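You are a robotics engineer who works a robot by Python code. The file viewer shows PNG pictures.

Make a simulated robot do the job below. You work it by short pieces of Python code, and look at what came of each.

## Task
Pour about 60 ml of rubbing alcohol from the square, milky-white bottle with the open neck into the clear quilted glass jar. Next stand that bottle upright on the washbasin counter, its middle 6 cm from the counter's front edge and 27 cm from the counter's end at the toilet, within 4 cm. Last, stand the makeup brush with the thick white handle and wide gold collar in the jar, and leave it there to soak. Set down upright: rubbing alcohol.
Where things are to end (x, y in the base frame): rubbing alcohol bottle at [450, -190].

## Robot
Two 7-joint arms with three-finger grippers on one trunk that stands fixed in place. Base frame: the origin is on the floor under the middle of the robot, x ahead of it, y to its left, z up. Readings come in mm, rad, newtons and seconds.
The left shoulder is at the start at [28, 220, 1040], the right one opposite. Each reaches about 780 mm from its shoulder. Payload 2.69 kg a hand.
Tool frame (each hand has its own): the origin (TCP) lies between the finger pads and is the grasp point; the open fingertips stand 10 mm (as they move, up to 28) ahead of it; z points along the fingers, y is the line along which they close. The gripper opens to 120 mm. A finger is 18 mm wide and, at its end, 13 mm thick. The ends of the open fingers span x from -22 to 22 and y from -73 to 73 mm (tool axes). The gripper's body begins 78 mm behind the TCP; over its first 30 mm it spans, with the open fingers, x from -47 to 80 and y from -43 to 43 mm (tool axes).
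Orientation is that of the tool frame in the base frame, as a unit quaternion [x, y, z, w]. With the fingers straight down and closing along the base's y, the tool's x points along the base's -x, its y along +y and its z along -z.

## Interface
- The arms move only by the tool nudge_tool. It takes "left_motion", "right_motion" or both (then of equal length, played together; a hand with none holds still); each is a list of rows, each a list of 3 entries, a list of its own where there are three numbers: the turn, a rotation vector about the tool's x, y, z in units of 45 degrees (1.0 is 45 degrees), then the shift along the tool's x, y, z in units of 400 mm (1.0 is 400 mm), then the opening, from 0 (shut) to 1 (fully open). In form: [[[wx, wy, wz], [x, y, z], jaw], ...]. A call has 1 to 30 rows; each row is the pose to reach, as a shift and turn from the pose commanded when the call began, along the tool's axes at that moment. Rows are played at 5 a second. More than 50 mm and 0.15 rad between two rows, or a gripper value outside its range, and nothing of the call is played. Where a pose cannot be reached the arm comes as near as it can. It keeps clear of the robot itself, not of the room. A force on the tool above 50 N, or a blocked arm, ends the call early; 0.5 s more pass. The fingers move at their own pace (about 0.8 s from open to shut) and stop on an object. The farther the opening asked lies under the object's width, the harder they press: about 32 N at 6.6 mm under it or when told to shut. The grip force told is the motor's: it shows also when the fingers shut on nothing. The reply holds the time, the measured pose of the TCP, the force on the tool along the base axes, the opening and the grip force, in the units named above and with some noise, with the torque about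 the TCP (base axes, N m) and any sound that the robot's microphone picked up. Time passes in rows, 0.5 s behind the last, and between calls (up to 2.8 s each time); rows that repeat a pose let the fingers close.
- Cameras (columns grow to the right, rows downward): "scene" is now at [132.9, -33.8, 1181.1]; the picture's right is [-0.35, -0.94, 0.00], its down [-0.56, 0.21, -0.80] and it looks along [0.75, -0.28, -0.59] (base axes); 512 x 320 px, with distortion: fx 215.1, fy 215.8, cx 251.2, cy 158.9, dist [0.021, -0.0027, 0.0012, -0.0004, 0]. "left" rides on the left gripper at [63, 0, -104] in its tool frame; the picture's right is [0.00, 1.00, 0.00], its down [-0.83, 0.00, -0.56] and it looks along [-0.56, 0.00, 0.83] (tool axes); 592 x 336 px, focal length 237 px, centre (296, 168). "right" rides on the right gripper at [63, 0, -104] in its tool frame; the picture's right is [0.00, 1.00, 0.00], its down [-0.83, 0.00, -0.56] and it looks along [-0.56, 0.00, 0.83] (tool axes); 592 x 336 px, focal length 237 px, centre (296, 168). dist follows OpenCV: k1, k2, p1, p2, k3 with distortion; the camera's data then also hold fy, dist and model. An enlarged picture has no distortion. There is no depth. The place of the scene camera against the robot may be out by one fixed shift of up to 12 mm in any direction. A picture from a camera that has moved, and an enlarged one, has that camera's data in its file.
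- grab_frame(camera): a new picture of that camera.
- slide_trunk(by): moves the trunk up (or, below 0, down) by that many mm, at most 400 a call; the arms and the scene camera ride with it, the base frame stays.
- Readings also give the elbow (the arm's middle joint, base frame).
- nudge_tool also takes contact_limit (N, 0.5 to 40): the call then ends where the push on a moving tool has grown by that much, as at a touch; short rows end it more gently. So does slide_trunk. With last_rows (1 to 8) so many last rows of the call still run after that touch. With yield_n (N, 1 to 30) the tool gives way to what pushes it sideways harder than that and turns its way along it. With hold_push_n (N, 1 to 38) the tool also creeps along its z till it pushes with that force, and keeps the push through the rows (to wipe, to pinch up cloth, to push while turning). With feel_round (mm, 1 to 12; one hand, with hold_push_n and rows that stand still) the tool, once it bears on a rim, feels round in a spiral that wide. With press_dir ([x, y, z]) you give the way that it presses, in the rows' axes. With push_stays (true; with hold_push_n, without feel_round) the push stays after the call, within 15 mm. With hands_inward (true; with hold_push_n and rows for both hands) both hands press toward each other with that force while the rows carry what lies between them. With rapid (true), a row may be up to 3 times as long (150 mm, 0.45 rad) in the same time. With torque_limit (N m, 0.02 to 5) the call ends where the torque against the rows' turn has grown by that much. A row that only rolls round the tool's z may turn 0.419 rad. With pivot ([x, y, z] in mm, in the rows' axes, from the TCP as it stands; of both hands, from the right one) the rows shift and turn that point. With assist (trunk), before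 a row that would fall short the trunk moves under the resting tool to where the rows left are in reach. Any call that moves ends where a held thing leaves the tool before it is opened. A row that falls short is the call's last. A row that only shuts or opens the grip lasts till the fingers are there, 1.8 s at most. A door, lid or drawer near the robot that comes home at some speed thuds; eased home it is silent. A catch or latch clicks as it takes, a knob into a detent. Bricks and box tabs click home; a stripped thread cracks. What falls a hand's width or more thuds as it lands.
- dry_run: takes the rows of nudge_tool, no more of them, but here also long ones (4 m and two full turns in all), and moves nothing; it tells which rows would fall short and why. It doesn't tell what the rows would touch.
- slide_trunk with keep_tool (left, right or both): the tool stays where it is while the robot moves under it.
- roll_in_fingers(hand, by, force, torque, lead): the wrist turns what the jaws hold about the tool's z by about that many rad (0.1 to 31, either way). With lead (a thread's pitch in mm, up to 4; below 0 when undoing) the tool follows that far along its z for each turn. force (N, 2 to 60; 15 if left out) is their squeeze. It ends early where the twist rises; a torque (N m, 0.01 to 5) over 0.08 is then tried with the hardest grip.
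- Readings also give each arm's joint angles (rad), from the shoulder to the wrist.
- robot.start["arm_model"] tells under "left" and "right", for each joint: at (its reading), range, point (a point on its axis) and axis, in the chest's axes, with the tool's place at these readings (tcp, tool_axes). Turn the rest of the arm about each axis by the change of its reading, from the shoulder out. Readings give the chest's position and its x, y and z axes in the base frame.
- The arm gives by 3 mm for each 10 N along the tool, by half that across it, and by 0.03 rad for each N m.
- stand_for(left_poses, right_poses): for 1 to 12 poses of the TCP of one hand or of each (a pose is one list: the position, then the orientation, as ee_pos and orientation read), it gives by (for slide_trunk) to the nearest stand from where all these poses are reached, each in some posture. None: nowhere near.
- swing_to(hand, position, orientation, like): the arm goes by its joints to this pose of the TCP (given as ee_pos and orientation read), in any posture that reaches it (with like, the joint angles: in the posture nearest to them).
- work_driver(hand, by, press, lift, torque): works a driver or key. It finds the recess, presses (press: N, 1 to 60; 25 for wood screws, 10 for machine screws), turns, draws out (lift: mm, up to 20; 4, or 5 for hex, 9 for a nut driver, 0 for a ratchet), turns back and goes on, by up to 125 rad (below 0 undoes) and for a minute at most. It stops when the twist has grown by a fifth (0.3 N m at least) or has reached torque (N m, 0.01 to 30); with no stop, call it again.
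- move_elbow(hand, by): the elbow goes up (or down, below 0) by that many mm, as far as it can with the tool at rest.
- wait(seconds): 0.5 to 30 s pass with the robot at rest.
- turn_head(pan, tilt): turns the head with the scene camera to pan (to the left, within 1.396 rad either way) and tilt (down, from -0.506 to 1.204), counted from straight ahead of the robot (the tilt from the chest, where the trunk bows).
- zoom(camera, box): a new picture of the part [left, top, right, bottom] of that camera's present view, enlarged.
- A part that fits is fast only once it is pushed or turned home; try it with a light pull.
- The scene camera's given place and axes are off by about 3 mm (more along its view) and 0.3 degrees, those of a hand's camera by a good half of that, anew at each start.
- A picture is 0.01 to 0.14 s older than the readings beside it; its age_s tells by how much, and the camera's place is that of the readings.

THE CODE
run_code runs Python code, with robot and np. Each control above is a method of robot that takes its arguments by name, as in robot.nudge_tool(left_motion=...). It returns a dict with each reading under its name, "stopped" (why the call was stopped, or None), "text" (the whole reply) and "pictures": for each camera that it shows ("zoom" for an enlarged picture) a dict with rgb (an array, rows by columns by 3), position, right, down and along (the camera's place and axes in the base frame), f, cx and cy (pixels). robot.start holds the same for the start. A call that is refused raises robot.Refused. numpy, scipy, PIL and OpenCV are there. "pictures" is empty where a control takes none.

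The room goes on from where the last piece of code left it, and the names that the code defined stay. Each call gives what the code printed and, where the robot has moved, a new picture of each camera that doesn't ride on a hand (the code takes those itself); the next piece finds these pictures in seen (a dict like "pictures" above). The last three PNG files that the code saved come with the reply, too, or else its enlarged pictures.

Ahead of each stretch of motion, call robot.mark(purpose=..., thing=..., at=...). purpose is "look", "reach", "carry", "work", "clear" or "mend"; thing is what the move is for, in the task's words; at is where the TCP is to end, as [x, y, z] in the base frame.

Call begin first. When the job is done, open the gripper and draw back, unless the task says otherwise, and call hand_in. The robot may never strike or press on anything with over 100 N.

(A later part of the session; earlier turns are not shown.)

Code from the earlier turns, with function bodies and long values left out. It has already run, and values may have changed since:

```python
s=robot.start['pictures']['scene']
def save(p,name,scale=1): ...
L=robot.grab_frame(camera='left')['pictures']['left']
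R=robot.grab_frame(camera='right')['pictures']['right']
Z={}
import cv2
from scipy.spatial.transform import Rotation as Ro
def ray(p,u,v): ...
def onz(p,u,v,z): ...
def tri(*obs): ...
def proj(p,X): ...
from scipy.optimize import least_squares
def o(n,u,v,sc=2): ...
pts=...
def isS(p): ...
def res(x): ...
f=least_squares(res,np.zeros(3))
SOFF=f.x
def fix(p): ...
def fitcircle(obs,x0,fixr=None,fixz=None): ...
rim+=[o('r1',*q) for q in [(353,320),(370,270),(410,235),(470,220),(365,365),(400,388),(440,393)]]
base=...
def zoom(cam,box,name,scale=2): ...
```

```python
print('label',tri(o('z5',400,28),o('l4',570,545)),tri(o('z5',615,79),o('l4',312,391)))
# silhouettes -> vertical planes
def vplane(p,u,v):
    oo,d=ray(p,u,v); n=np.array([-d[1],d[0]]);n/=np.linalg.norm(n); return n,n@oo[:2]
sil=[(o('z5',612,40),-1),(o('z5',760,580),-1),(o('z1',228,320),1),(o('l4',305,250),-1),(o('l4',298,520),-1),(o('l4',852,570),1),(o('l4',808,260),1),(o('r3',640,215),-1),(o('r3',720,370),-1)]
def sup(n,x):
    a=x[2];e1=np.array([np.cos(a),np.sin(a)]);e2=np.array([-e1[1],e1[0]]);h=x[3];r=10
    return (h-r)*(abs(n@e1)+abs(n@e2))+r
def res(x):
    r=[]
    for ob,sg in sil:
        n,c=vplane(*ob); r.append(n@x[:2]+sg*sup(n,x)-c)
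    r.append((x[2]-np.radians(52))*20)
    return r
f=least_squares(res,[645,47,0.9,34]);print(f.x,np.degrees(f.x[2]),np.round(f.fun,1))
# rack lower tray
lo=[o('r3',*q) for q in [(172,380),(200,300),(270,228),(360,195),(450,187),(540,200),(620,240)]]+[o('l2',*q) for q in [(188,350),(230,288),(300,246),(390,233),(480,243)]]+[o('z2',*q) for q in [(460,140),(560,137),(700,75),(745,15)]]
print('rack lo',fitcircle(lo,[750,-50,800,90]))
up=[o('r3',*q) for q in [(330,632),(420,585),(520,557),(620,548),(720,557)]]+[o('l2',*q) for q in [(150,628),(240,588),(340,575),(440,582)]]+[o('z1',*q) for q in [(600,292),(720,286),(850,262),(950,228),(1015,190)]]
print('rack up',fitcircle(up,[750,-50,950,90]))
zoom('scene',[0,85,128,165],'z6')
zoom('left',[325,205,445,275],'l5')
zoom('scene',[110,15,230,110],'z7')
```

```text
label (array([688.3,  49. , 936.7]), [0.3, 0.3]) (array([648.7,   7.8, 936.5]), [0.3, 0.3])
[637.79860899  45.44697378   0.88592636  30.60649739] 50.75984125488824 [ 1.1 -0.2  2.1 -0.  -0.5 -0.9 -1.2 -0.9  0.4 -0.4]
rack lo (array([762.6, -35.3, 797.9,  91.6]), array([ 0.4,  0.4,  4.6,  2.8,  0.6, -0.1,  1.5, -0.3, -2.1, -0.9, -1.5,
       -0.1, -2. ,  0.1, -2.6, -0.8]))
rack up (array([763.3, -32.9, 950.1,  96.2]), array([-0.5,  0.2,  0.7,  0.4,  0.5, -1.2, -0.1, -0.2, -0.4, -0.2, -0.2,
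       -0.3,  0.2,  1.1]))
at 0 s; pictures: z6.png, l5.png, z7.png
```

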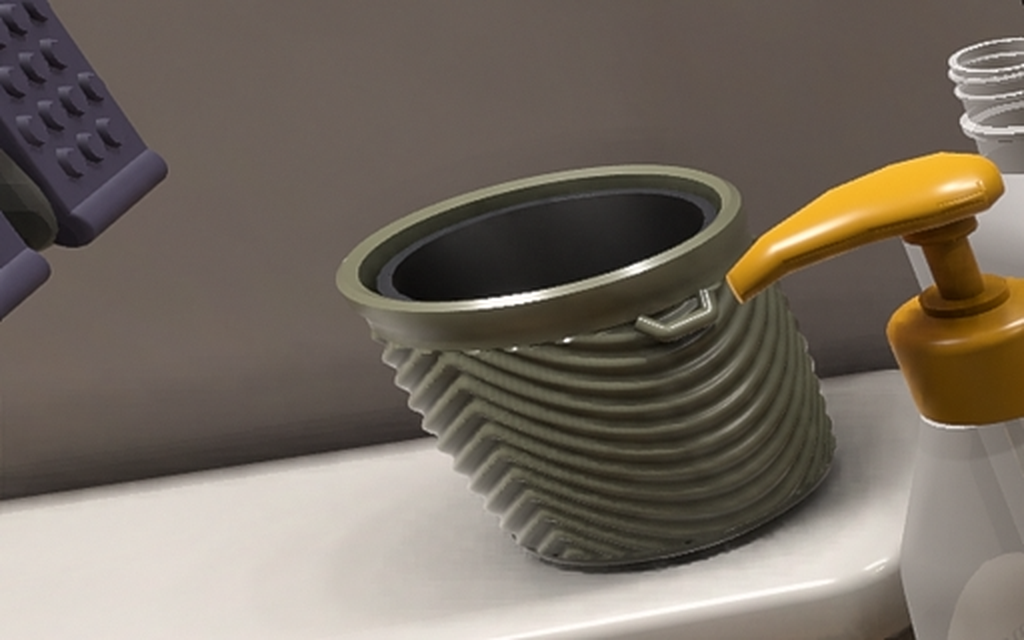

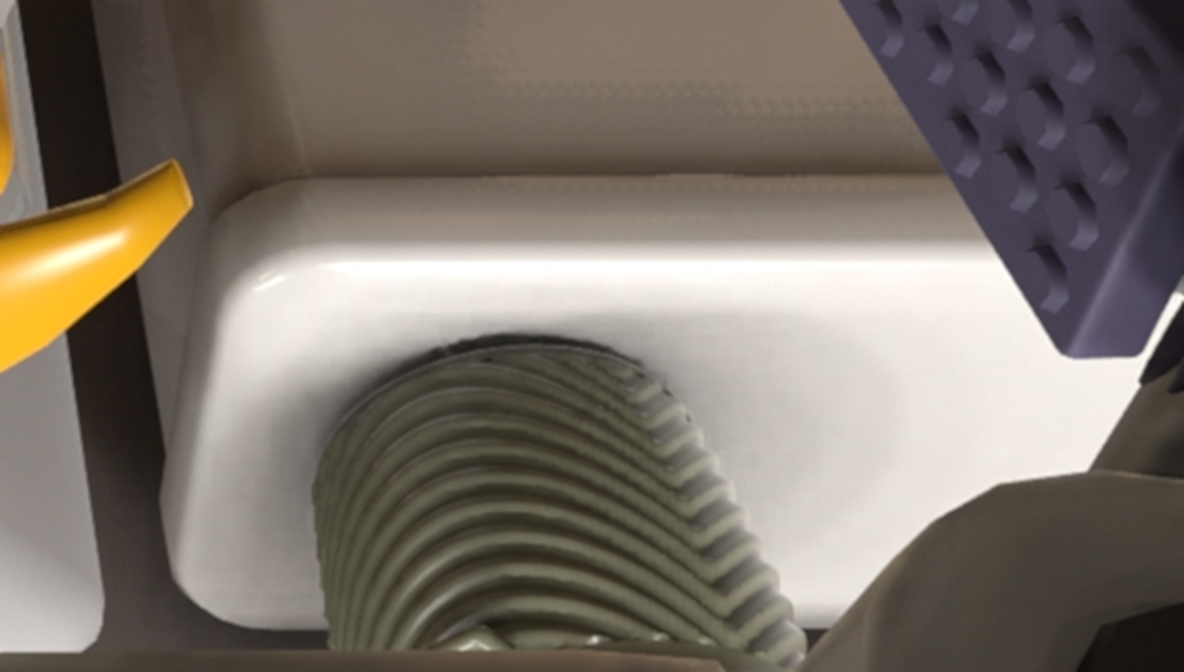

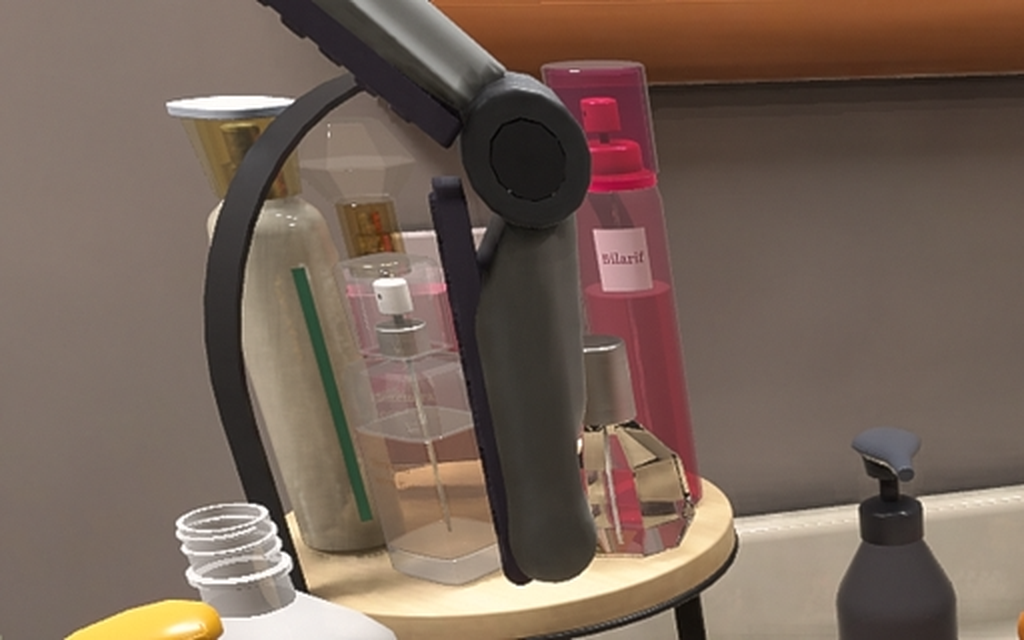

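```python
print('level',tri(o('z5',683,378),o('l4',336,35)))
print('post',tri(o('z1',432,190),o('r3',760,478)))
AM=robot.start['arm_model']
st=robot.start
def chest(r): return np.array(r['chest position']),np.array(r['chest axes']).T
CP,CR=chest(st)
def fk(hand,q,full=False):
    m=AM[hand];Rm=np.eye(3);t=np.zeros(3);P=[];A=[]
    for i in range(7):
        a=np.array(m['axis'][i]);a=a/np.linalg.norm(a);p=np.array(m['point'][i])
        P.append(CP+CR@(Rm@p+t));A.append(CR@Rm@a)
        Ri=Ro.from_rotvec(a*(q[i]-m['at'][i])).as_matrix()
        t=t+Rm@(p-Ri@p);Rm=Rm@Ri
    pos=CP+CR@(Rm@np.array(m['tcp'])+t);Rt=CR@Rm@np.array(m['tool_axes']).T
    return (pos,Rt,np.array(P),np.array(A)) if full else (pos,Rt)
print(fk('left',st['left_joint angles'],True)[:3])
def ik(hand,pos,Rt,q0,it=100,center=0.0):
    q=np.array(q0,float);rg=np.array(AM[hand]['range']);mid=rg.mean(1)
    for k in range(it):
        p,Rc,P,A=fk(hand,q,True)
        e=np.r_[(pos-p)/200,Ro.from_matrix(Rt@Rc.T).as_rotvec()]
        if np.linalg.norm(e)<1e-4: break
        J=np.vstack([np.cross(A,p-P).T/200,A.T])
        W=np.ones(7)
        for _ in range(2):
            Jw=J*W
            dq=W*(Jw.T@np.linalg.solve(Jw@Jw.T+1e-3*np.eye(6),e))
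            bad=((q+dq>rg[:,1])&(dq>0))|((q+dq<rg[:,0])&(dq<0))
            if not bad.any(): break
            W[bad]=0.05
        dq*=min(1,0.3/np.abs(dq).max())
        q=np.clip(q+dq,rg[:,0],rg[:,1])
    return q,np.linalg.norm(e)
def side(head,pitch,up=True):
    h=np.radians(head);p=np.radians(pitch)
    z=np.array([np.cos(h)*np.cos(p),np.sin(h)*np.cos(p),-np.sin(p)])
    y=np.array([np.sin(h),-np.cos(h),0])*(1 if up else -1)
    return np.stack([np.cross(y,z),y,z],1)
rng=np.random.default_rng(0)
def sols(hand,pos,Rt,n=40):
    rg=np.array(AM[hand]['range']);out=[]
    for i in range(n):
        q,e=ik(hand,np.array(pos,float),Rt,rng.uniform(rg[:,0],rg[:,1]),60)
        if e<2e-3: out.append(q)
    out.sort(key=lambda q:fk(hand,q,True)[2][3][2])
    return out
np.set_printoptions(precision=2,suppress=True,linewidth=160)
for up in (True,False):
    print('up',up)
    for q in sols('left',[643,48,910],side(-42,15,up),24): print(q,fk('left',q,True)[2][3].round())
```

```text
level (array([637.6,  10.3, 872.6]), [0.4, 0.4])
post (array([641.3,  14.2, 971.2]), [28.8, 28.8])
(array([ 342.92330006,   24.82898095, 1107.94190239]), array([[-9.99979034e-01, -1.06056119e-03,  2.28106532e-03],
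       [-1.04988945e-03,  9.99999783e-01, -6.52910809e-04],
       [-2.28052315e-03, -6.80605814e-04, -9.99979826e-01]]), array([[  28.30084   ,  154.696     , 1040.096     ],
       [  28.31404   ,  220.696     , 1040.096     ],
       [  73.50998055,  235.41262588, 1113.35923444],
       [ 191.0868306 ,  244.11787635, 1282.13094686],
       [ 247.66541454,  180.58061693, 1313.00946827],
       [ 342.41463592,   24.95244326, 1328.36311615],
       [ 342.51528689,   24.9715444 , 1273.34398219]]))
up True
[1.41 0.55 2.05 1.41 1.14 0.41 0.01] [269. 351. 938.]
[1.43 0.56 2.01 1.41 1.15 0.39 0.04] [270. 353. 943.]
[ 1.69  0.61  1.59  1.41 -2.11 -0.18 -2.72] [280. 364. 997.]
[ 1.78  0.6   1.44  1.41 -2.37 -0.11 -2.36] [ 283.  363. 1016.]
[ 1.81  0.6   1.4   1.41 -2.54 -0.1  -2.17] [ 284.  362. 1023.]
[ 1.85  0.59  1.33  1.41 -2.85 -0.08 -1.81] [ 285.  361. 1031.]
[ 1.91  0.58  1.23  1.41  2.77 -0.08 -1.08] [ 287.  358. 1044.]
[ 1.93  0.57  1.21  1.41  2.64 -0.09 -0.94] [ 287.  357. 1047.]
[ 1.94  0.57  1.18  1.41 -0.63  0.1   2.36] [ 288.  355. 1051.]
[ 1.99  0.55  1.1   1.41 -0.88  0.13  2.66] [ 289.  351. 1061.]
[ 2.    0.54  1.07  1.41 -0.93  0.14  2.72] [ 290.  350. 1065.]
[ 2.06  0.52  0.98  1.41 -1.05  0.19  2.91] [ 291.  344. 1077.]
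[ 2.24  0.36  0.62  1.41 -1.14  0.41 -2.99] [ 296.  307. 1121.]
[ 2.34 -0.33 -0.33  1.41 -0.76  1.05 -2.35] [ 288.  134. 1144.]
[ 2.35 -0.28 -0.26  1.41  2.35 -1.01  0.75] [ 290.  146. 1149.]
[ 2.35 -0.28 -0.25  1.41 -0.8   1.01 -2.4 ] [ 290.  148. 1150.]
up False
[1.16 0.35 2.54 1.41 1.03 0.7  2.87] [257. 305. 878.]
[1.17 0.36 2.52 1.41 1.03 0.69 2.88] [257. 308. 880.]
[ 1.73  0.61  1.53  1.41 -2.19 -0.15  0.54] [ 281.  364. 1005.]
[ 1.81  0.6   1.39  1.41  0.59  0.09 -2.14] [ 284.  362. 1023.]
[ 1.85  0.59  1.34  1.41  0.31  0.08 -1.83] [ 285.  361. 1030.]
[ 1.91  0.58  1.23  1.41 -0.39  0.08 -1.06] [ 287.  358. 1044.]
[ 1.94  0.57  1.18  1.41  2.52 -0.1   2.34] [ 288.  356. 1051.]
[ 2.04  0.53  1.01  1.41 -1.02  0.17 -0.28] [ 291.  346. 1073.]
[ 2.07  0.51  0.95  1.41  2.07 -0.21  2.95] [ 292.  342. 1080.]
[ 2.08  0.5   0.94  1.41  2.06 -0.21  2.97] [ 292.  341. 1081.]
[ 2.08  0.5   0.94  1.41  2.05 -0.22  2.98] [ 292.  341. 1082.]
[ 2.08  0.5   0.93  1.41 -1.09  0.22 -0.16] [ 292.  340. 1083.]
[ 2.19  0.41  0.73  1.41 -1.15  0.34  0.06] [ 295.  321. 1109.]
at 0 s; pictures: none, as the robot has not moved
```

```python
from scipy.interpolate import CubicSpline, PchipInterpolator
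from scipy.spatial.transform import RotationSpline, Slerp
CMD={h:(np.array(st[h+'_ee_pos'],float),Ro.from_quat(st[h+'_orientation']).as_matrix()) for h in('left','right')}
JAW={'left':1.0,'right':1.0}
LAST=st
def rows_of(hand,poses):
    p0,R0=CMD[hand];out=[]
    for p,Rm,j in poses:
        out.append([(Ro.from_matrix(R0.T@Rm).as_rotvec()/(np.pi/4)).tolist(),(R0.T@(np.array(p)-p0)/400).tolist(),float(np.clip(j,0,1))])
    return out
def steps(hand,poses):
    p0,R0=CMD[hand];a=[];b=[]
    for p,Rm,j in poses:
        a.append(np.linalg.norm(p-p0));b.append(Ro.from_matrix(R0.T@Rm).magnitude());p0,R0=p,Rm
    return round(max(a),1),round(max(b),3)
def path(hand,wps,n,ease=0.6,start=None):
    p0,R0,j0=start if start is not None else (*CMD[hand],JAW[hand])
    P=np.array([p0]+[np.array(w[0],float) for w in wps]);Rs=Ro.from_matrix([R0]+[w[1] for w in wps]);J=[j0]+[w[2] for w in wps]
    d=[max(np.linalg.norm(P[i+1]-P[i]),(Rs[i].inv()*Rs[i+1]).magnitude()*300,1e-3) for i in range(len(wps))]
    t=np.r_[0,np.cumsum(d)];t/=t[-1]
    u=np.arange(1,n+1)/n;u=(1-ease)*u+ease*(3*u*u-2*u**3);u=np.clip(u,0,1)
    if len(wps)==1:
        pp=P[0]+np.outer(u,P[1]-P[0]);rr=Slerp(t,Rs)(u)
    else:
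        pp=PchipInterpolator(t,P)(u);rr=RotationSpline(t,Rs)(u)
    return [(pp[i],rr[i].as_matrix(),float(np.interp(u[i],t,J))) for i in range(n)]
def meas(r,hand): return np.array(r[hand+'_ee_pos'],float),Ro.from_quat(r[hand+'_orientation']).as_matrix()
def go(left=None,right=None,quiet=False,**kw):
    global LAST
    a={}
    if left is not None: a['left_motion']=rows_of('left',left)
    if right is not None: a['right_motion']=rows_of('right',right)
    r=robot.nudge_tool(**a,**kw);LAST=r
    for h,ps in(('left',left),('right',right)):
        if ps is None: continue
        if r['stopped']: CMD[h]=meas(r,h)
        else: CMD[h]=(np.array(ps[-1][0],float),ps[-1][1])
        JAW[h]=ps[-1][2]
        m=meas(r,h)
        if not quiet: print(h,'t',r['time'],'pos',m[0],'err',m[0]-ps[-1][0],'rot err deg',np.degrees(Ro.from_matrix(m[1]@ps[-1][1].T).as_rotvec()),'F',r[h+'_ft_force'],'T',r[h+'_ft_torque'],'w',r[h+'_gripper_width'],r[h+'_grasp_force'],'q',r[h+'_joint angles'],'elbow',r[h+'_elbow'])
    if r['stopped']: print('STOPPED',r['stopped'])
    extra=[l for l in r['text'].split('\n') if not any(l.startswith(k) for k in('time','left_','right_','trunk','chest','head'))]
    if extra and not quiet: print(extra)
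    return r
def dry(left=None,right=None):
    a={}
    if left is not None: a['left_motion']=rows_of('left',left)
    if right is not None: a['right_motion']=rows_of('right',right)
    r=robot.dry_run(**a);print(r['text']);return r
def handpts(j):
    w=j*120/2;P=[]
    for sg in(-1,1):
        for x in(-22,0,22):
            for z,y in((26,w),(26,w+13),(0,w),(0,w+15),(-25,w+20),(-45,w+22),(-62,(w+22+43)/2)):P.append((x,sg*y,z))
    for z in(-78,-108,-140,-180,-220):
        for x,y in((-47,0),(-40,35),(-40,-35),(0,48),(0,-48),(45,43),(45,-43),(85,30),(85,-30)):
            if z<-150 and x>50: continue
            P.append((x,y,z))
    return np.array(P,float)
def cyl(P,c,r,z0,z1):
    dr=np.hypot(P[:,0]-c[0],P[:,1]-c[1])-r;dz=np.maximum(z0-P[:,2],P[:,2]-z1)
    return np.where((dr<0)&(dz<0),np.maximum(dr,dz),np.hypot(np.maximum(dr,0),np.maximum(dz,0)))
OBS={'pump':lambda P:np.minimum.reduce([cyl(P,(480,55),31,795,965),cyl(P,(506,30),31,795,965),cyl(P,(492,42),22,795,1048),cyl(P,(478,68),12,1020,1048)]),
 'rack':lambda P:np.minimum(cyl(P,(763,-34),98,795,975),cyl(P,(763,-34),98,975,1160)),
 'jar':lambda P:cyl(P,(444,-82),36,795,894),
 'sponge':lambda P:cyl(P,(570,22),38,795,850),
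 'planter':lambda P:cyl(P,(790,195),70,795,940),
 'counter':lambda P:np.where((P[:,0]>385)&(P[:,1]<87),P[:,2]-795,999)}
def clear(poses,extra=None):
    out={}
    for i,(p,Rm,j) in enumerate(poses):
        P=handpts(j)
        if extra is not None: P=np.vstack([P,extra])
        W=P@Rm.T+p
        for k,f in OBS.items():
            d=f(W).min()
            if k not in out or d<out[k][0]: out[k]=(round(float(d)),i)
    return out
BC=np.array([642,47,917.]);HD=-42;PIT=18
RG=side(HD,PIT,False)
n2=np.array([np.cos(np.radians(HD)),np.sin(np.radians(HD)),0])
pre=BC-115*n2+[0,0,25]
ap=path('left',[([415,160,1080],side(-25,55,False),0.92),([490,178,985],side(-38,27,False),0.87),(pre,RG,0.85)],17)
print(steps('left',ap),clear(ap))
dry(left=ap)
q=np.array(st['left_joint angles'])
for p,Rm,j in ap: q,e=ik('left',p,Rm,q)
print(q,e)
print(clear([(BC,RG,0.85)]))
```

```text
(np.float64(30.3), 0.134) {'pump': (3, 16), 'rack': (132, 16), 'jar': (134, 16), 'sponge': (67, 16), 'planter': (104, 16), 'counter': (118, 16)}
every row is in reach
[ 2.02  0.99  1.26  1.88 -2.38 -0.18  0.88] 3.5200166896536354e-05
{'pump': (19, 0), 'rack': (19, 0), 'jar': (121, 0), 'sponge': (37, 0), 'planter': (71, 0), 'counter': (93, 0)}
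at 0 s; pictures: scene
```

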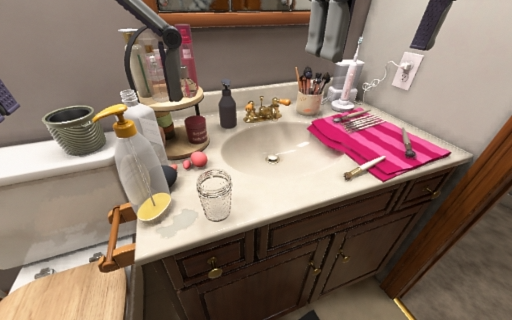

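```python
pl,Rl=meas(st,'left')
def intool(p,u,v,x,pose):
    oo,d=ray(p,u,v);oo=pose[1].T@(oo-pose[0]);d=pose[1].T@d
    return oo+d*(x-oo[0])/d[0]
for nm,u,v,x in[('k1 c',172,385,9),('k1 out',131,410,9),('k2 c',1035,322,22),('k2 out',1095,345,22),('tip2 in',830,222,22),('tip2 out',885,226,22),('tip1 in',362,272,9),('tip1 out',312,280,9),('prox2 out',990,560,22),('prox1 out',225,590,9)]:
    print(nm,intool(L,u/2,v/2,x,(pl,Rl)))
el=np.array([onz(*o('l1',*q),817) for q in [(621,485),(640,425),(690,370),(780,338),(845,365),(868,420),(840,490),(780,548),(710,572),(645,548)]])
print(el[:,:2])
E=cv2.fitEllipse(el[:,:2].astype(np.float32));print(E)
n1=np.array([-n2[1],n2[0],0])
print('n1 coords',(el-BC)@n1,'n2',(el-BC)@n2)
# silhouettes of the pump body at several heights
c=np.array(E[0])
for nm,ob in [('S left',o('z2',76,110)),('S left',o('z2',110,260)),('S left',o('z2',170,410)),('S right',o('z2',400,170)),('S right',o('z2',345,50)),('S right',o('z2',445,320)),('L left',o('l2',483,60)),('L right',o('l2',752,80)),('L left',o('l1',608,640)),('L right',o('l1',913,640)),('L right',o('l2',730,185))]:
    n,cc=vplane(*ob);oo,d=ray(*ob);t=((c-oo[:2])@d[:2])/(d[:2]@d[:2]);print(nm,'half width',round(cc-n@c,1),'n',n,'z',round(oo[2]+t*d[2]))
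```

```text
k1 c [  9.   -76.46 -36.56]
k1 out [  9.   -78.58 -43.16]
k2 c [ 22.    72.7  -37.36]
k2 out [ 22.    76.68 -44.  ]
tip2 in [22.   58.46  8.97]
tip2 out [22.   70.46  6.06]
tip1 in [  9.   -60.43   9.44]
tip1 out [  9.   -71.39   5.  ]
prox2 out [ 22.    36.69 -78.35]
prox1 out [  9.   -42.78 -73.86]
[[502.12   9.93]
 [483.76  15.42]
 [467.7   28.79]
 [458.75  52.11]
 [466.5   69.36]
 [482.61  76.37]
 [504.03  70.  ]
 [522.62  54.12]
 [530.49  34.53]
 [522.41  16.21]]
((494.34747314453125, 42.74685287475586), (57.42548370361328, 78.33393859863281), 52.65793228149414)
n1 coords [-121.15 -129.35 -130.16 -118.82 -100.81  -84.83  -75.23  -74.59  -83.88 -102.9 ] n2 [ -79.14  -96.46 -117.34 -139.6  -145.39 -138.1  -117.92  -93.49  -74.52  -68.28]
S left half width 28.7 n [-0.3   0.95] z 961
S left half width 35.7 n [-0.32  0.95] z 918
S left half width 38.1 n [-0.32  0.95] z 865
S right half width -35.9 n [-0.13  0.99] z 916
S right half width -32.0 n [-0.14  0.99] z 956
S right half width -35.3 n [-0.13  0.99] z 860
L left half width -33.0 n [0.07 1.  ] z 927
L right half width 31.7 n [-0.23  0.97] z 942
L left half width -33.4 n [0.07 1.  ] z 906
L right half width 34.9 n [-0.24  0.97] z 915
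L right half width 22.6 n [-0.19  0.98] z 975
at 0 s; pictures: none, as the robot has not moved
```

```python
pre=BC-115*n2+22*n1+[0,0,28]
ap=path('left',[([420,165,1085],side(-25,55,False),0.88),([503,192,990],side(-38,27,False),0.79),(pre,RG,0.76)],17)
print(steps('left',ap),clear(ap))
robot.mark(purpose='reach',thing='rubbing alcohol bottle',at=BC.tolist())
r=go(left=ap)
L1=robot.grab_frame(camera='left')['pictures']['left'];save(L1,'l_1.png',2);Z['L1']=L1
zoom('scene',[60,60,252,180],'z8')
```

```text
(np.float64(32.1), 0.135) {'pump': (29, 16), 'rack': (134, 16), 'jar': (161, 16), 'sponge': (72, 16), 'planter': (91, 16), 'counter': (121, 16)}
left t 4.3 pos [570.7 140.3 944.7] err [-0.56  0.   -0.3 ] rot err deg [ 0.08 -0.08 -0.21] F [1.2, 0.6, 0.6] T [0.03, 0.02, 0.0] w 91.4 0.0 q [2.025, 0.995, 1.274, 1.805, -1.906, -0.145, 0.393] elbow [213.2, 451.2, 1058.9]
["left joints allow a turn about the tool's z of: [4.363, -2.967]"]
at 4 s; pictures: scene, l_1.png, z8.png
```

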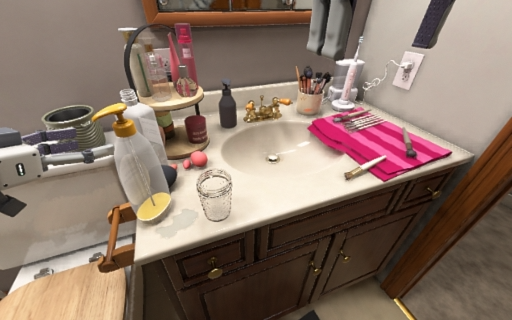

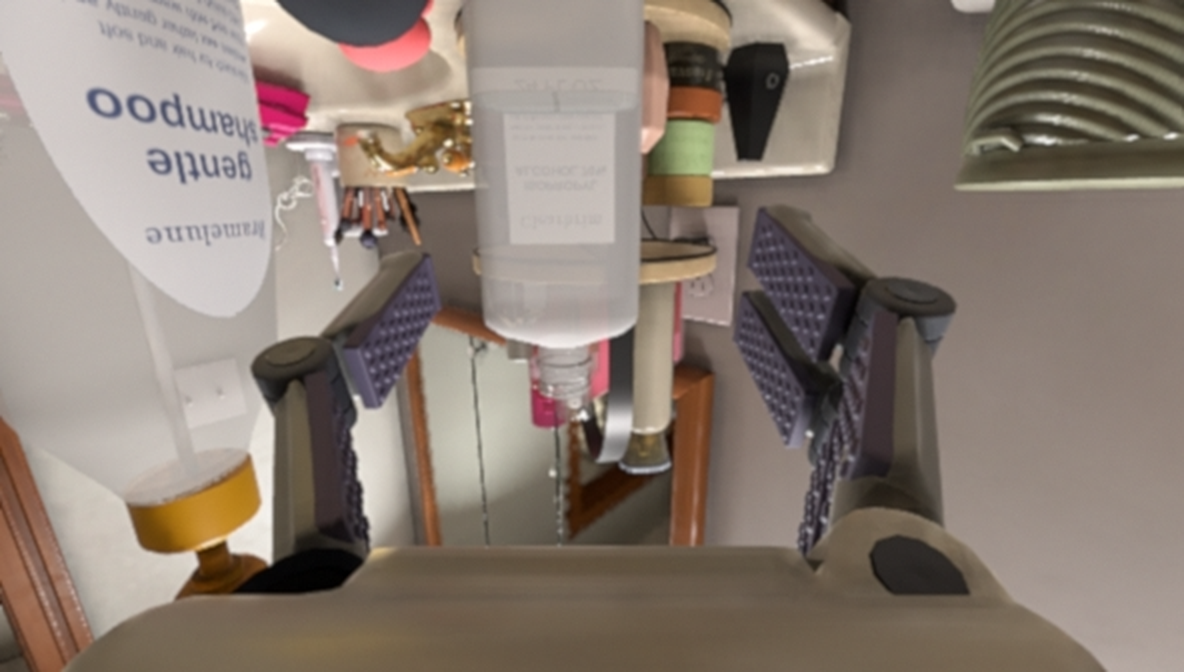

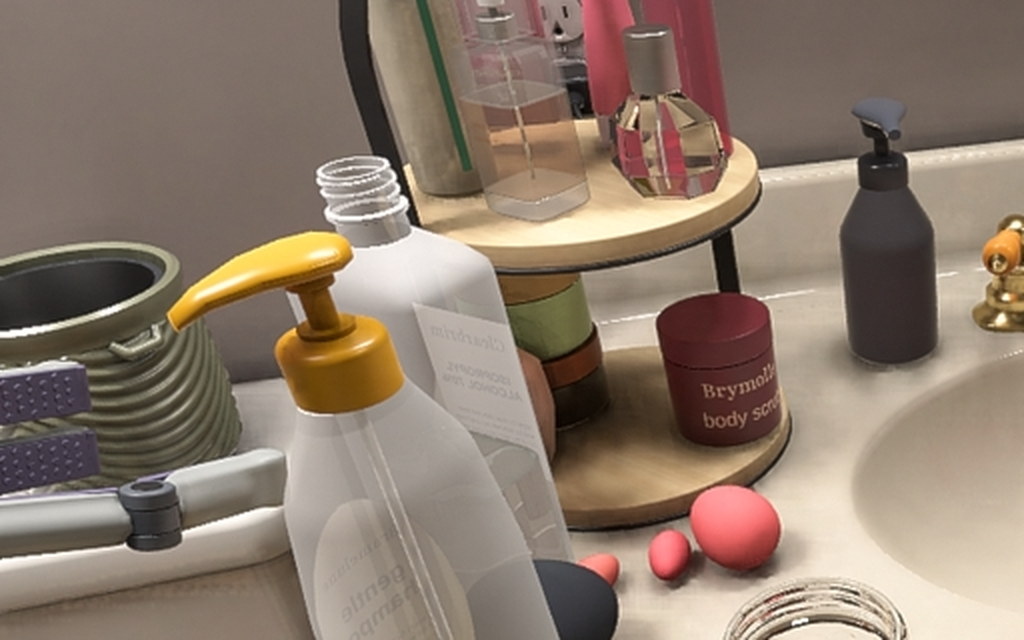

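```python
zoom('left',[200,10,360,101],'a1')
zoom('left',[200,125,360,216],'a2')
zoom('scene',[100,82,185,135],'a3')
print(Z['a1']['position'])
```

```text
[483.  220.2 916.6]
at 4 s; pictures: a1.png, a2.png, a3.png
```

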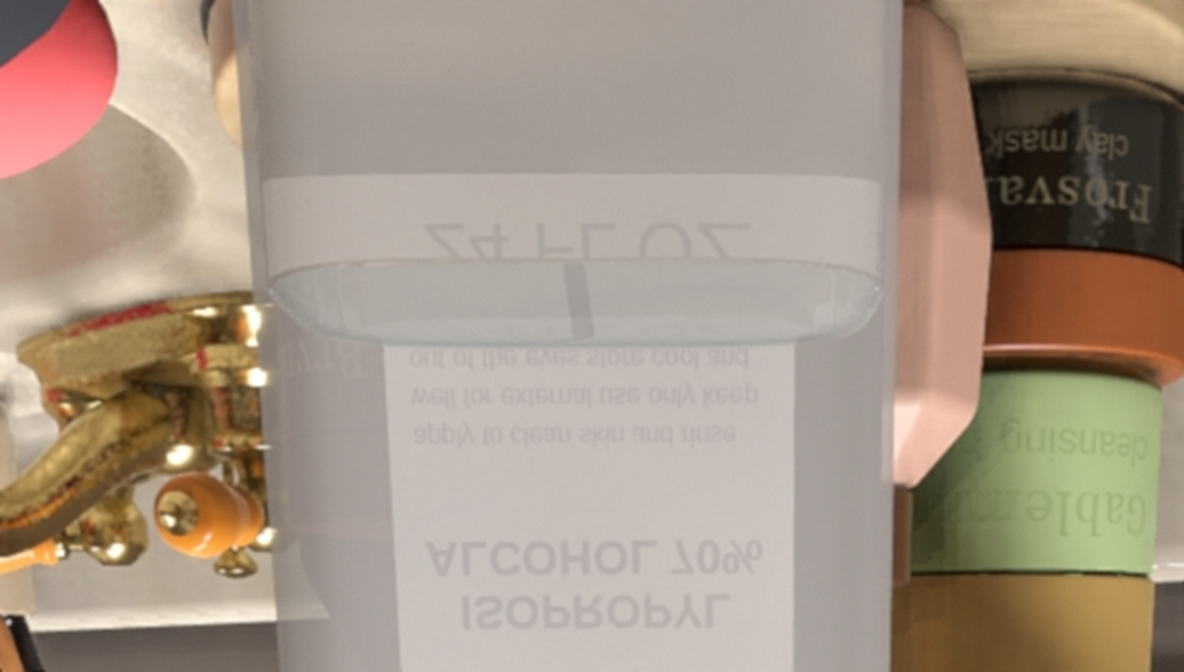

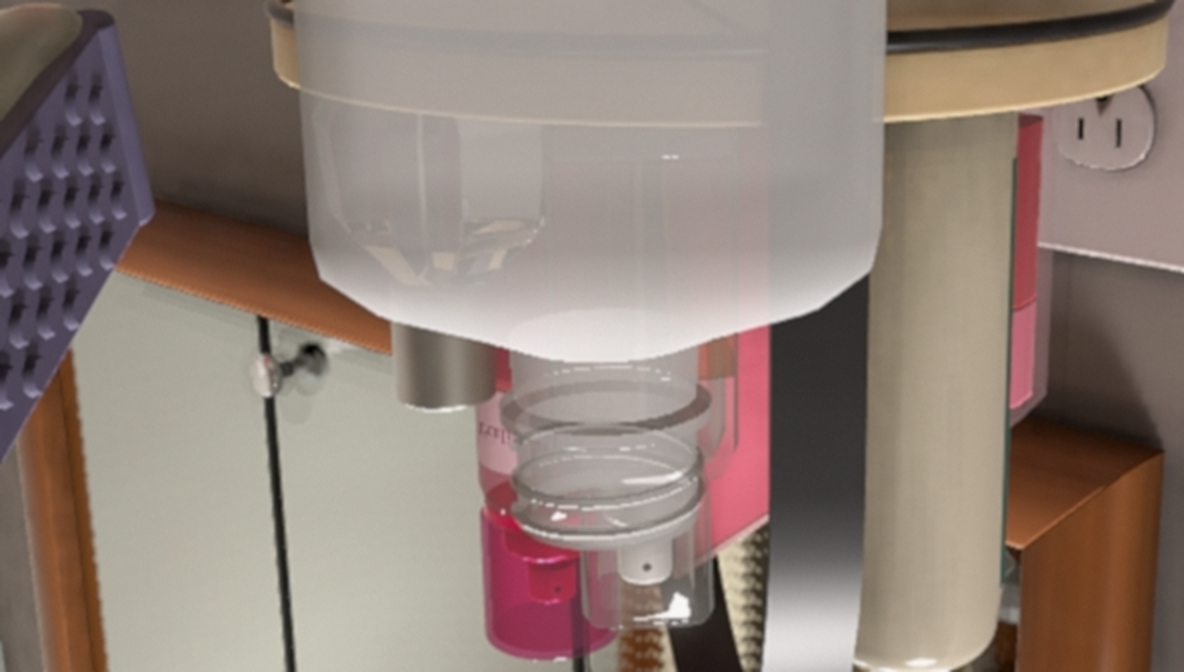

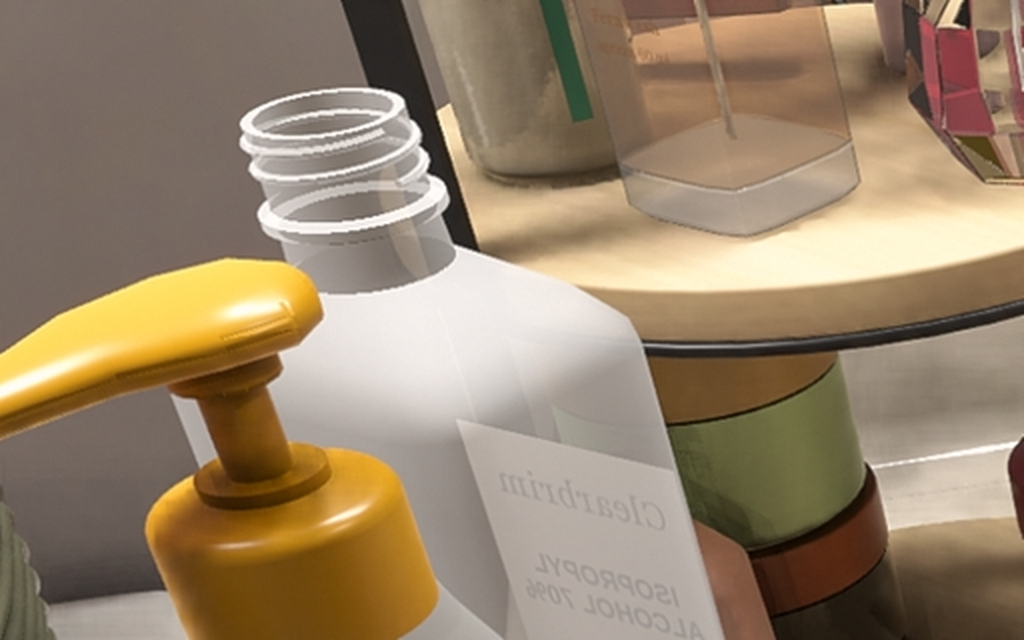

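```python
print('top',tri(o('a3',322,115),o('a2',608,517)))
print('ring',tri(o('a3',353,207),o('a2',606,408)))
print('neck base',tri(o('a3',372,263),o('a2',603,337)))
print('label',tri(o('a3',456,420),(L1,615/2,241/2),o('l4',570,545)),tri(o('a3',673,470),(L1,511/2,244/2),o('l4',312,391)))
top=tri(o('a3',322,115),o('a2',608,517))[0]
for ob in (o('a3',241,126),o('a3',404,103),o('a2',511,350),o('a2',696,345)):
    n,cc=vplane(*ob);print('neck r',cc-n@top[:2])
sil2=sil+[(o('a1',238,20),-1),(o('a1',278,660),-1),(o('a2',308,220),-1),(o('a1',903,20),1),(o('a1',891,660),1),(o('a2',882,200),1),(o('a3',650,360),-1),(o('a3',190,440),1)]
def sup(n,x):
    a=x[2];e1=np.array([np.cos(a),np.sin(a)]);e2=np.array([-e1[1],e1[0]]);r=x[5]
    return (x[3]-r)*abs(n@e1)+(x[4]-r)*abs(n@e2)+r
def res(x):
    r=[]
    for ob,sg in sil2:
        n,c=vplane(*ob); r.append(n@x[:2]+sg*sup(n,x)-c)
    r+=[(x[2]-np.radians(46.5))*30,x[0]-top[0],x[1]-top[1],(x[5]-12)*0.1]
    return r
f=least_squares(res,[645,47,0.82,34,34,12]);print(f.x,np.degrees(f.x[2]),np.round(f.fun,1))
for z in(868,870,872,874,876):
    pp=np.array([onz(*o('a1',*q),z) for q in[(570,259),(590,343),(268,292),(883,290)]])
    print(z,(pp-top)@n2,(pp-top)@n1)
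def onv(p,u,v,P0,n):
    oo,d=ray(p,u,v);return oo+d*((P0-oo)@n)/(d@n)
for q in[(310,240),(320,277),(880,235),(872,270),(385,316),(818,308)]: 
    P=onv(*o('a2',*q),top-20*n2,n2);print(q,P[2],(P-top)@n1)
for q in[(640,335),(628,316),(560,283)]:
    print(q,onv(*o('a3',*q),top,np.array([1,0.12,0])))
```

```text
top (array([ 648.8,   47.8, 1013.7]), [0.9, 0.9])
ring (array([648.9,  47.9, 996.9]), [0.9, 0.9])
neck base (array([648.7,  47.8, 986.3]), [0.8, 0.8])
label (array([689. ,  49.4, 936.9]), [0.5, 1.1, 0.6]) (array([648.5,   8. , 937.5]), [0.9, 1.6, 0.9])
neck r 12.293547099231574
neck r -13.886808133638851
neck r -12.68091508513595
neck r 13.62888762142984
[649.61  47.66   0.8   36.76  24.83   5.4 ] 45.64972774639341 [ 0.9 -0.4  1.1 -0.2 -0.6 -0.3 -0.5 -0.7  0.5 -0.5  0.1 -0.  -0.1 -0.2 -0.1  1.   0.1 -0.4  0.8 -0.1 -0.7]
868 [-2.91 53.8  14.73 16.74] [ -0.63  -2.18 -41.96  39.38]
870 [-12.61  41.77   4.31   6.23] [  0.1   -1.39 -39.53  38.47]
872 [-22.31  29.74  -6.12  -4.27] [  0.84  -0.59 -37.1   37.55]
874 [-32.    17.71 -16.54 -14.78] [  1.57   0.21 -34.66  36.64]
876 [-41.7    5.68 -26.97 -25.29] [  2.3    1.   -32.23  35.73]
(310, 240) 967.8947425670078 -35.549185259056316
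(320, 277) 972.8104190478588 -34.596659111623545
(880, 235) 967.6718361187641 37.65820925457839
(872, 270) 972.2957727001783 36.71755293492961
(385, 316) 978.0963721306567 -26.490149483744702
(818, 308) 977.3416877829436 29.805938470673087
(640, 335) [653.71   6.84 963.25]
(628, 316) [653.58   7.98 967.38]
(560, 283) [652.39  17.89 975.98]
at 4 s; pictures: none, as the robot has not moved
```

```python
HD=-44.4;RG=side(HD,PIT,False)
n2=np.array([np.cos(np.radians(HD)),np.sin(np.radians(HD)),0]);n1=np.array([-n2[1],n2[0],0])
B0=np.array([649.2,47.9,795.])
BC=B0+[0,0,122]-3*n2+0.3*n1
ap=path('left',[(BC-55*n2+3*n1+[0,0,12],RG,0.8),(BC,RG,0.78)],9)
print(steps('left',ap),clear(ap))
for p,Rm,j in ap: print((p-B0)@n2,(p-B0)@n1,p[2],j*120)
robot.mark(purpose='reach',thing='rubbing alcohol bottle',at=BC.tolist())
r=go(left=ap)
L2=robot.grab_frame(camera='left')['pictures']['left'];save(L2,'l_2.png',2)
```

```text
(np.float64(17.4), 0.011) {'pump': (14, 5), 'rack': (15, 8), 'jar': (133, 8), 'sponge': (41, 7), 'planter': (68, 8), 'counter': (93, 8)}
-112.81303191080855 10.22149598371876 942.9301476811133 91.78330455068063
-101.25895735280011 8.4371181035391 939.8260327066129 92.67672038146995
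-86.7900574075733 6.456851378564349 936.0661251989844 93.79164426947976
-70.5406457406421 4.551943588424689 932.0104162373444 95.03947299182187
-53.66275717284511 2.912700499612208 927.9829269923717 95.8091984128572
-37.279730349359895 1.6949063272631466 924.2515072074297 95.09120892867861
-22.569002364961037 0.9141971297764865 921.0480964764345 94.44969169725277
-10.739783769295231 0.48733950006447785 918.5721033257914 93.93562822041486
-3.0000000000000178 0.2999999999999781 917.0 93.60000000000001
left t 6.8 pos [646.5  49.7 916.5] err [-0.77 -0.51 -0.5 ] rot err deg [-0.05  0.04 -0.09] F [0.0, 0.2, 0.3] T [-0.03, 0.01, 0.01] w 93.1 0.0 q [2.084, 0.492, 0.949, 1.339, -1.742, 0.134, 0.49] elbow [289.0, 337.0, 1088.4]
["left joints allow a turn about the tool's z of: [4.363, -2.443]"]
at 7 s; pictures: scene, l_2.png
```

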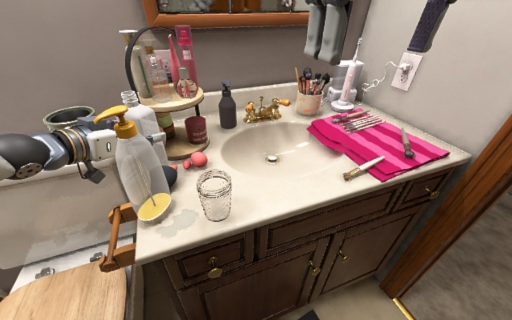

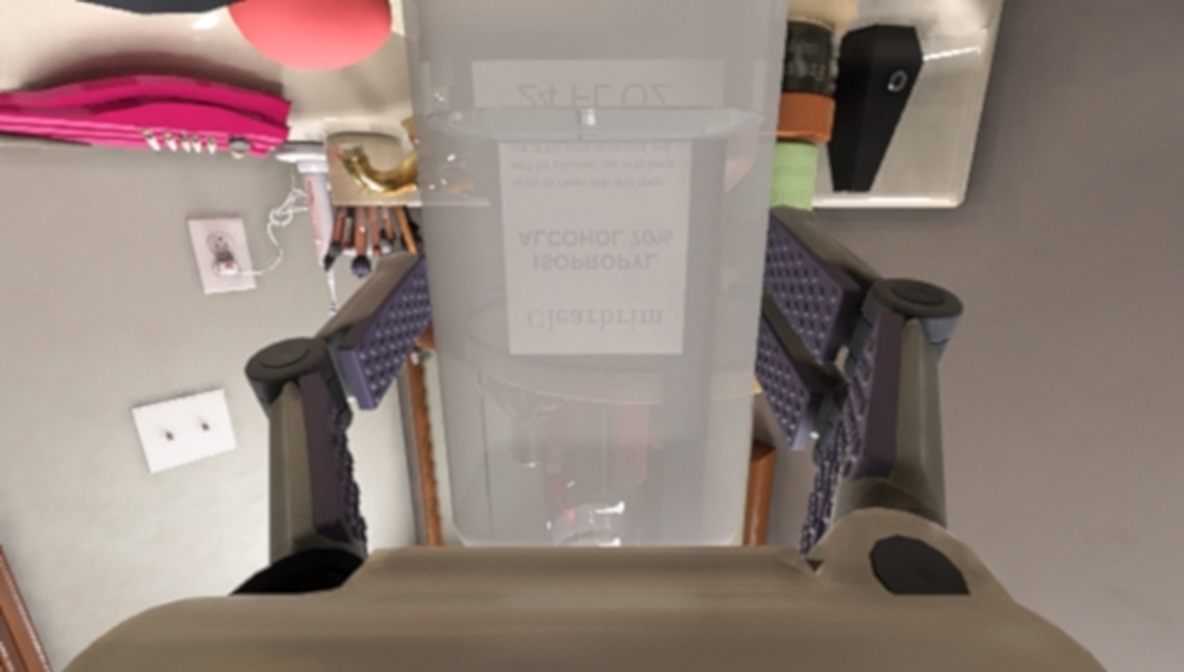

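```python
r=go(left=[(BC,RG,78/120),(BC,RG,70/120),(BC,RG,66.5/120),(BC,RG,66.5/120)])
L3=robot.grab_frame(camera='left')['pictures']['left'];save(L3,'l_3.png',2)
zoom('scene',[100,82,185,135],'a4')
zoom('left',[200,10,400,123],'a5')
```

```text
left t 8.6 pos [646.4  49.7 916.6] err [-0.87 -0.51 -0.4 ] rot err deg [-0.05  0.04 -0.09] F [0.3, -0.4, -0.3] T [0.01, 0.05, -0.02] w 75.2 31.1 q [2.084, 0.492, 0.951, 1.339, -1.74, 0.133, 0.49] elbow [289.0, 337.0, 1088.4]
["left joints allow a turn about the tool's z of: [4.363, -2.443]"]
at 9 s; pictures: scene, l_3.png, a4.png, a5.png
```

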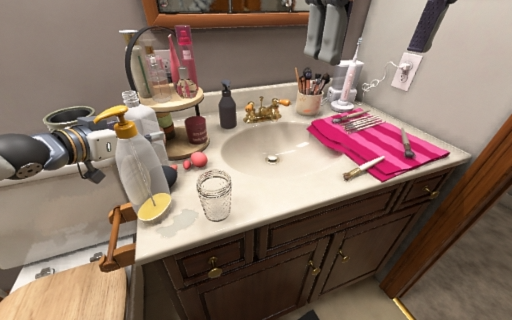

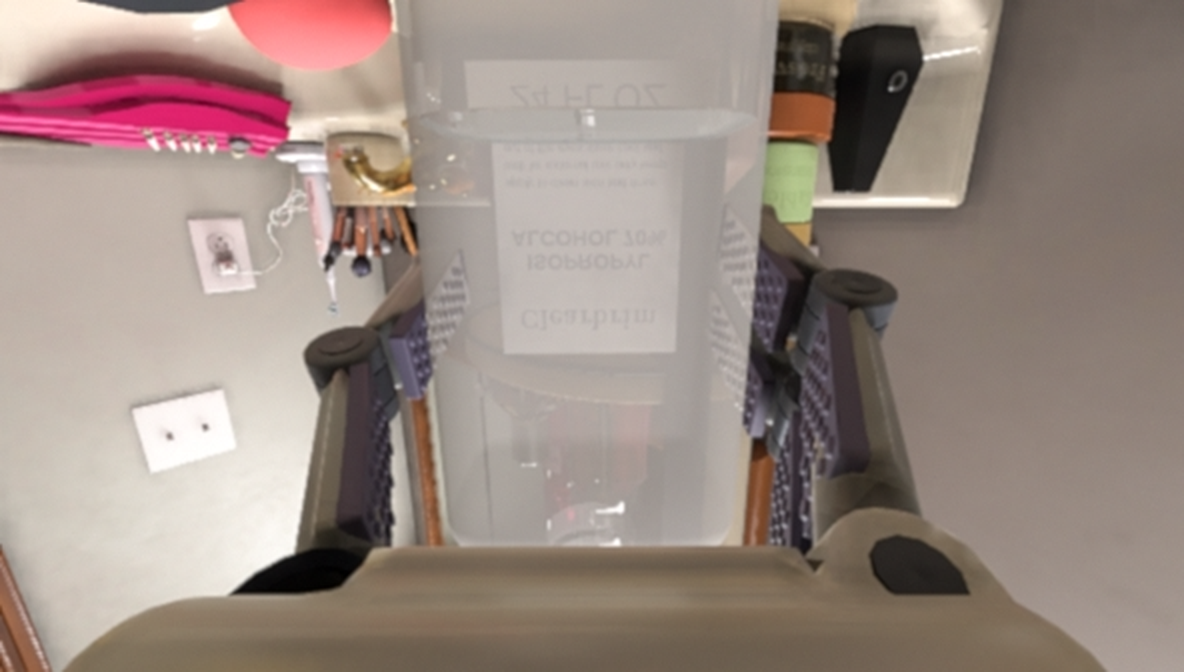

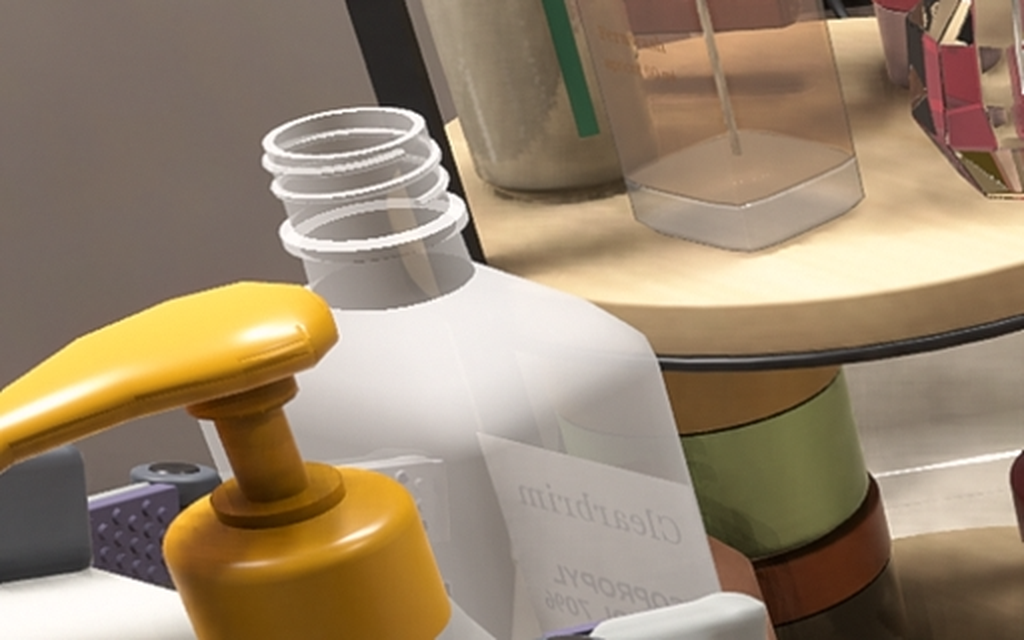

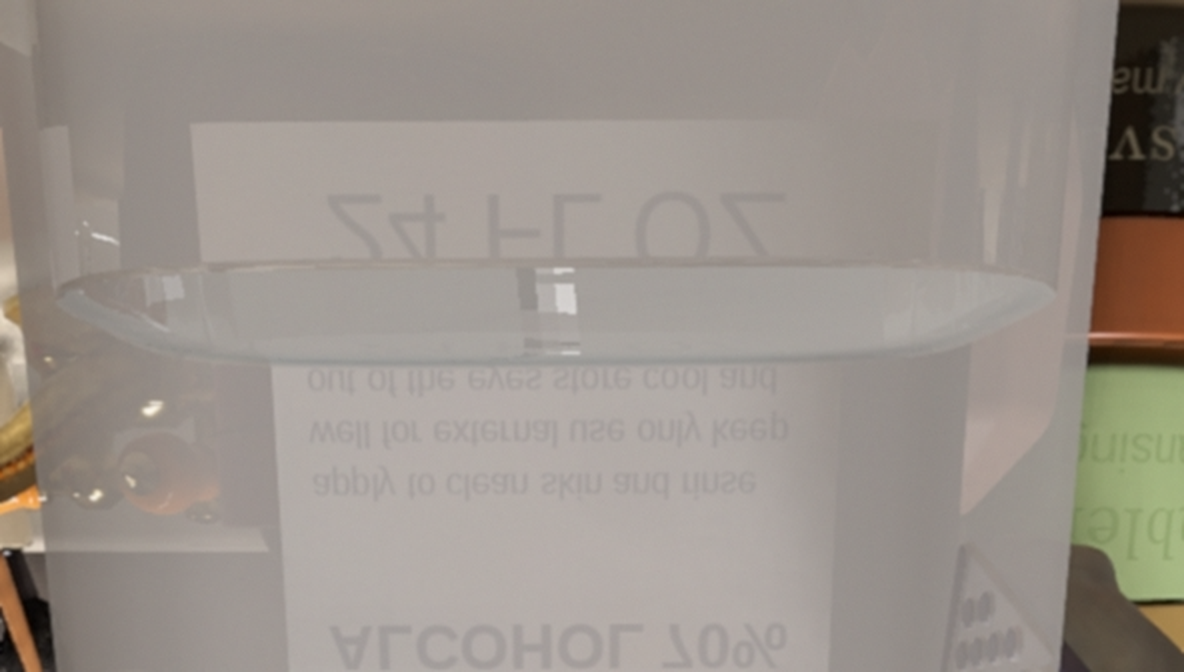

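```python
pg,Rg=meas(r,'left')
B1=B0+n1*((pg-B0)@n1)
RB0=np.stack([n2,n1,[0,0,1.]],1)
# bottle in tool
tB=Rg.T@(B1-pg);RtB=Rg.T@RB0
print(tB,RtB)
print(Z['a5']['position'])
outl=[(58,297),(100,272),(200,263),(550,260),(900,260),(1010,268),(1055,294),(1000,330),(900,355),(560,365),(250,362),(130,335)]
for z in(871,872,873):
    pp=np.array([onz(*o('a5',*q),z) for q in outl]);print(z,'\n',(pp-B1)@n2,'\n',(pp-B1)@n1)
for q in[(25,300),(1095,290)]:
    P=onv(*o('a5',*q),B1-18*n2,n2);print('outer',(P-B1)@n1)
print('label',tri(o('a3',456,420),(L1,615/2,241/2),o('l4',570,545),(L2,682/2,353/2)),tri(o('a3',673,470),(L1,511/2,244/2),o('l4',312,391),(L2,510/2,353/2)))
print('near edge',tri(o('a1',570,259),o('a5',575,260)),'far',tri(o('a1',590,343),o('a5',575,365)))
```

```text
[114.65   0.14  40.66] [[-0.31 -0.   -0.95]
 [ 0.    1.   -0.  ]
 [ 0.95 -0.   -0.31]]
[562.3 133.8 888.2]
871 
 [-11.68 -21.35 -24.29 -24.75 -24.22 -21.3  -11.04   7.12  23.67  30.48  26.91   7.81] 
 [-35.97 -29.78 -22.43  -0.04  22.32  30.23  36.6   37.94  33.13   0.17 -30.54 -36.65]
872 
 [-18.1  -27.22 -29.98 -30.42 -29.92 -27.17 -17.5   -0.4   15.19  21.61  18.24   0.25] 
 [-33.81 -27.98 -21.06   0.03  21.1   28.54  34.54  35.8   31.28   0.23 -28.69 -34.44]
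873 
 [-24.53 -33.08 -35.67 -36.08 -35.61 -33.03 -23.96  -7.91   6.71  12.73   9.57  -7.31] 
 [-31.64 -26.18 -19.68   0.11  19.87  26.86  32.49  33.67  29.43   0.3  -26.84 -32.24]
outer -36.12516605329714
outer 37.09413548823061
label (array([689.6,  49.5, 936.6]), [0.6, 1.1, 0.8, 0.7]) (array([649.7,   8. , 937. ]), [0.8, 1.8, 1.1, 1.1])
near edge (array([630.1,  67. , 872.2]), [0.9, 0.9]) far (array([676.2,  22.3, 870.5]), [0.5, 0.5])
at 9 s; pictures: none, as the robot has not moved
```

```python
g=1.0
xs,ys,zs=np.meshgrid(np.arange(-28,28,g)+g/2,np.arange(-37,37,g)+g/2,np.arange(2,219,g)+g/2,indexing='ij')
t=np.clip((zs-171)/(191-171),0,1)
a_=35.3*(1-t)+11.5*t;b_=26.7*(1-t)+11.5*t;r_=13*(1-t)+11.5*t
dx=np.maximum(abs(xs)-(b_-r_),0);dy=np.maximum(abs(ys)-(a_-r_),0)
ins=np.hypot(dx,dy)<=r_
VY,VZ=ys[ins]+rng.uniform(-.5,.5,ins.sum()),zs[ins]+rng.uniform(-.5,.5,ins.sum())
print('cap',len(VY)/1000,'V0',(VZ<76.4).sum()/1000)
def hgt(y,z,th): return z*np.cos(th)-y*np.sin(th)
def Vkeep(deg):
    th=np.radians(deg);lim=max(hgt(11.5,219,th),hgt(11.5,191,th));return (hgt(VY,VZ,th)<lim).sum()/1000
for d in(75,80,83,85,86,87,88,89,90,91,92,93,95): print(d,Vkeep(d))
JC=np.array([444,-82,893.])
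def bottle_R(head,tilt):
    h=np.radians(head);f_=np.array([np.cos(h),np.sin(h),0]);l_=np.array([-np.sin(h),np.cos(h),0])
    return Ro.from_rotvec(-f_*np.radians(tilt)).as_matrix()@np.stack([f_,l_,[0,0,1.]],1)
def tool_from_bottle(Rb,pt_b,pt_w):
    Rt=Rb@RtB.T;base=np.array(pt_w,float)-Rb@np.array(pt_b,float);return base-Rt@tB,Rt
LIP=np.array([0,13,219.])
def pourpose(head,tilt,back,up):
    h=np.radians(head);l_=np.array([-np.sin(h),np.cos(h),0])
    return tool_from_bottle(bottle_R(head,tilt),LIP,JC-back*l_+[0,0,up])
bp=[]
for z in(0,40,80,120,170):
    for x,y in((28,24),(28,0),(28,-24),(-28,24),(-28,0),(-28,-24),(15,38),(0,38),(-15,38),(15,-38),(0,-38),(-15,-38),(25,34),(-25,34),(25,-34),(-25,-34)): bp.append((x,y,z))
for z,rr in((180,27),(191,14),(202,16),(210,14),(219,14)):
    for a in np.arange(8)*np.pi/4: bp.append((rr*np.cos(a),rr*np.sin(a),z))
BPT=np.array(bp,float)@RtB.T+tB
for tl,bk,up in((45,25,45),(60,16,30),(70,12,22),(80,10,16),(88,10,14),(93,10,13)):
    p,Rm=pourpose(-5,tl,bk,up);print(tl,p,clear([(p,Rm,0.63)],BPT))
```

```text
cap 662.208 V0 270.776
75 527.546
80 430.863
83 364.24
85 320.314
86 298.497
87 276.717
88 255.088
89 233.4
90 211.753
91 195.038
92 178.266
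93 161.475
95 127.927
45 [ 431.77 -184.39  878.32] {'pump': (119, 0), 'rack': (215, 0), 'jar': (6, 0), 'sponge': (151, 0), 'planter': (386, 0), 'counter': (-30, 0)}
60 [ 431.44 -188.16  885.56] {'pump': (110, 0), 'rack': (215, 0), 'jar': (7, 0), 'sponge': (152, 0), 'planter': (379, 0), 'counter': (-3, 0)}
70 [ 431.34 -189.28  893.9 ] {'pump': (106, 0), 'rack': (215, 0), 'jar': (8, 0), 'sponge': (145, 0), 'planter': (375, 0), 'counter': (22, 0)}
80 [ 431.32 -189.48  904.89] {'pump': (103, 0), 'rack': (214, 0), 'jar': (9, 0), 'sponge': (141, 0), 'planter': (372, 0), 'counter': (51, 0)}
88 [ 431.36 -189.1   916.59] {'pump': (102, 0), 'rack': (214, 0), 'jar': (9, 0), 'sponge': (140, 0), 'planter': (371, 0), 'counter': (62, 0)}
93 [ 431.46 -187.9   924.08] {'pump': (101, 0), 'rack': (213, 0), 'jar': (10, 0), 'sponge': (139, 0), 'planter': (370, 0), 'counter': (67, 0)}
at 9 s; pictures: none, as the robot has not moved
```

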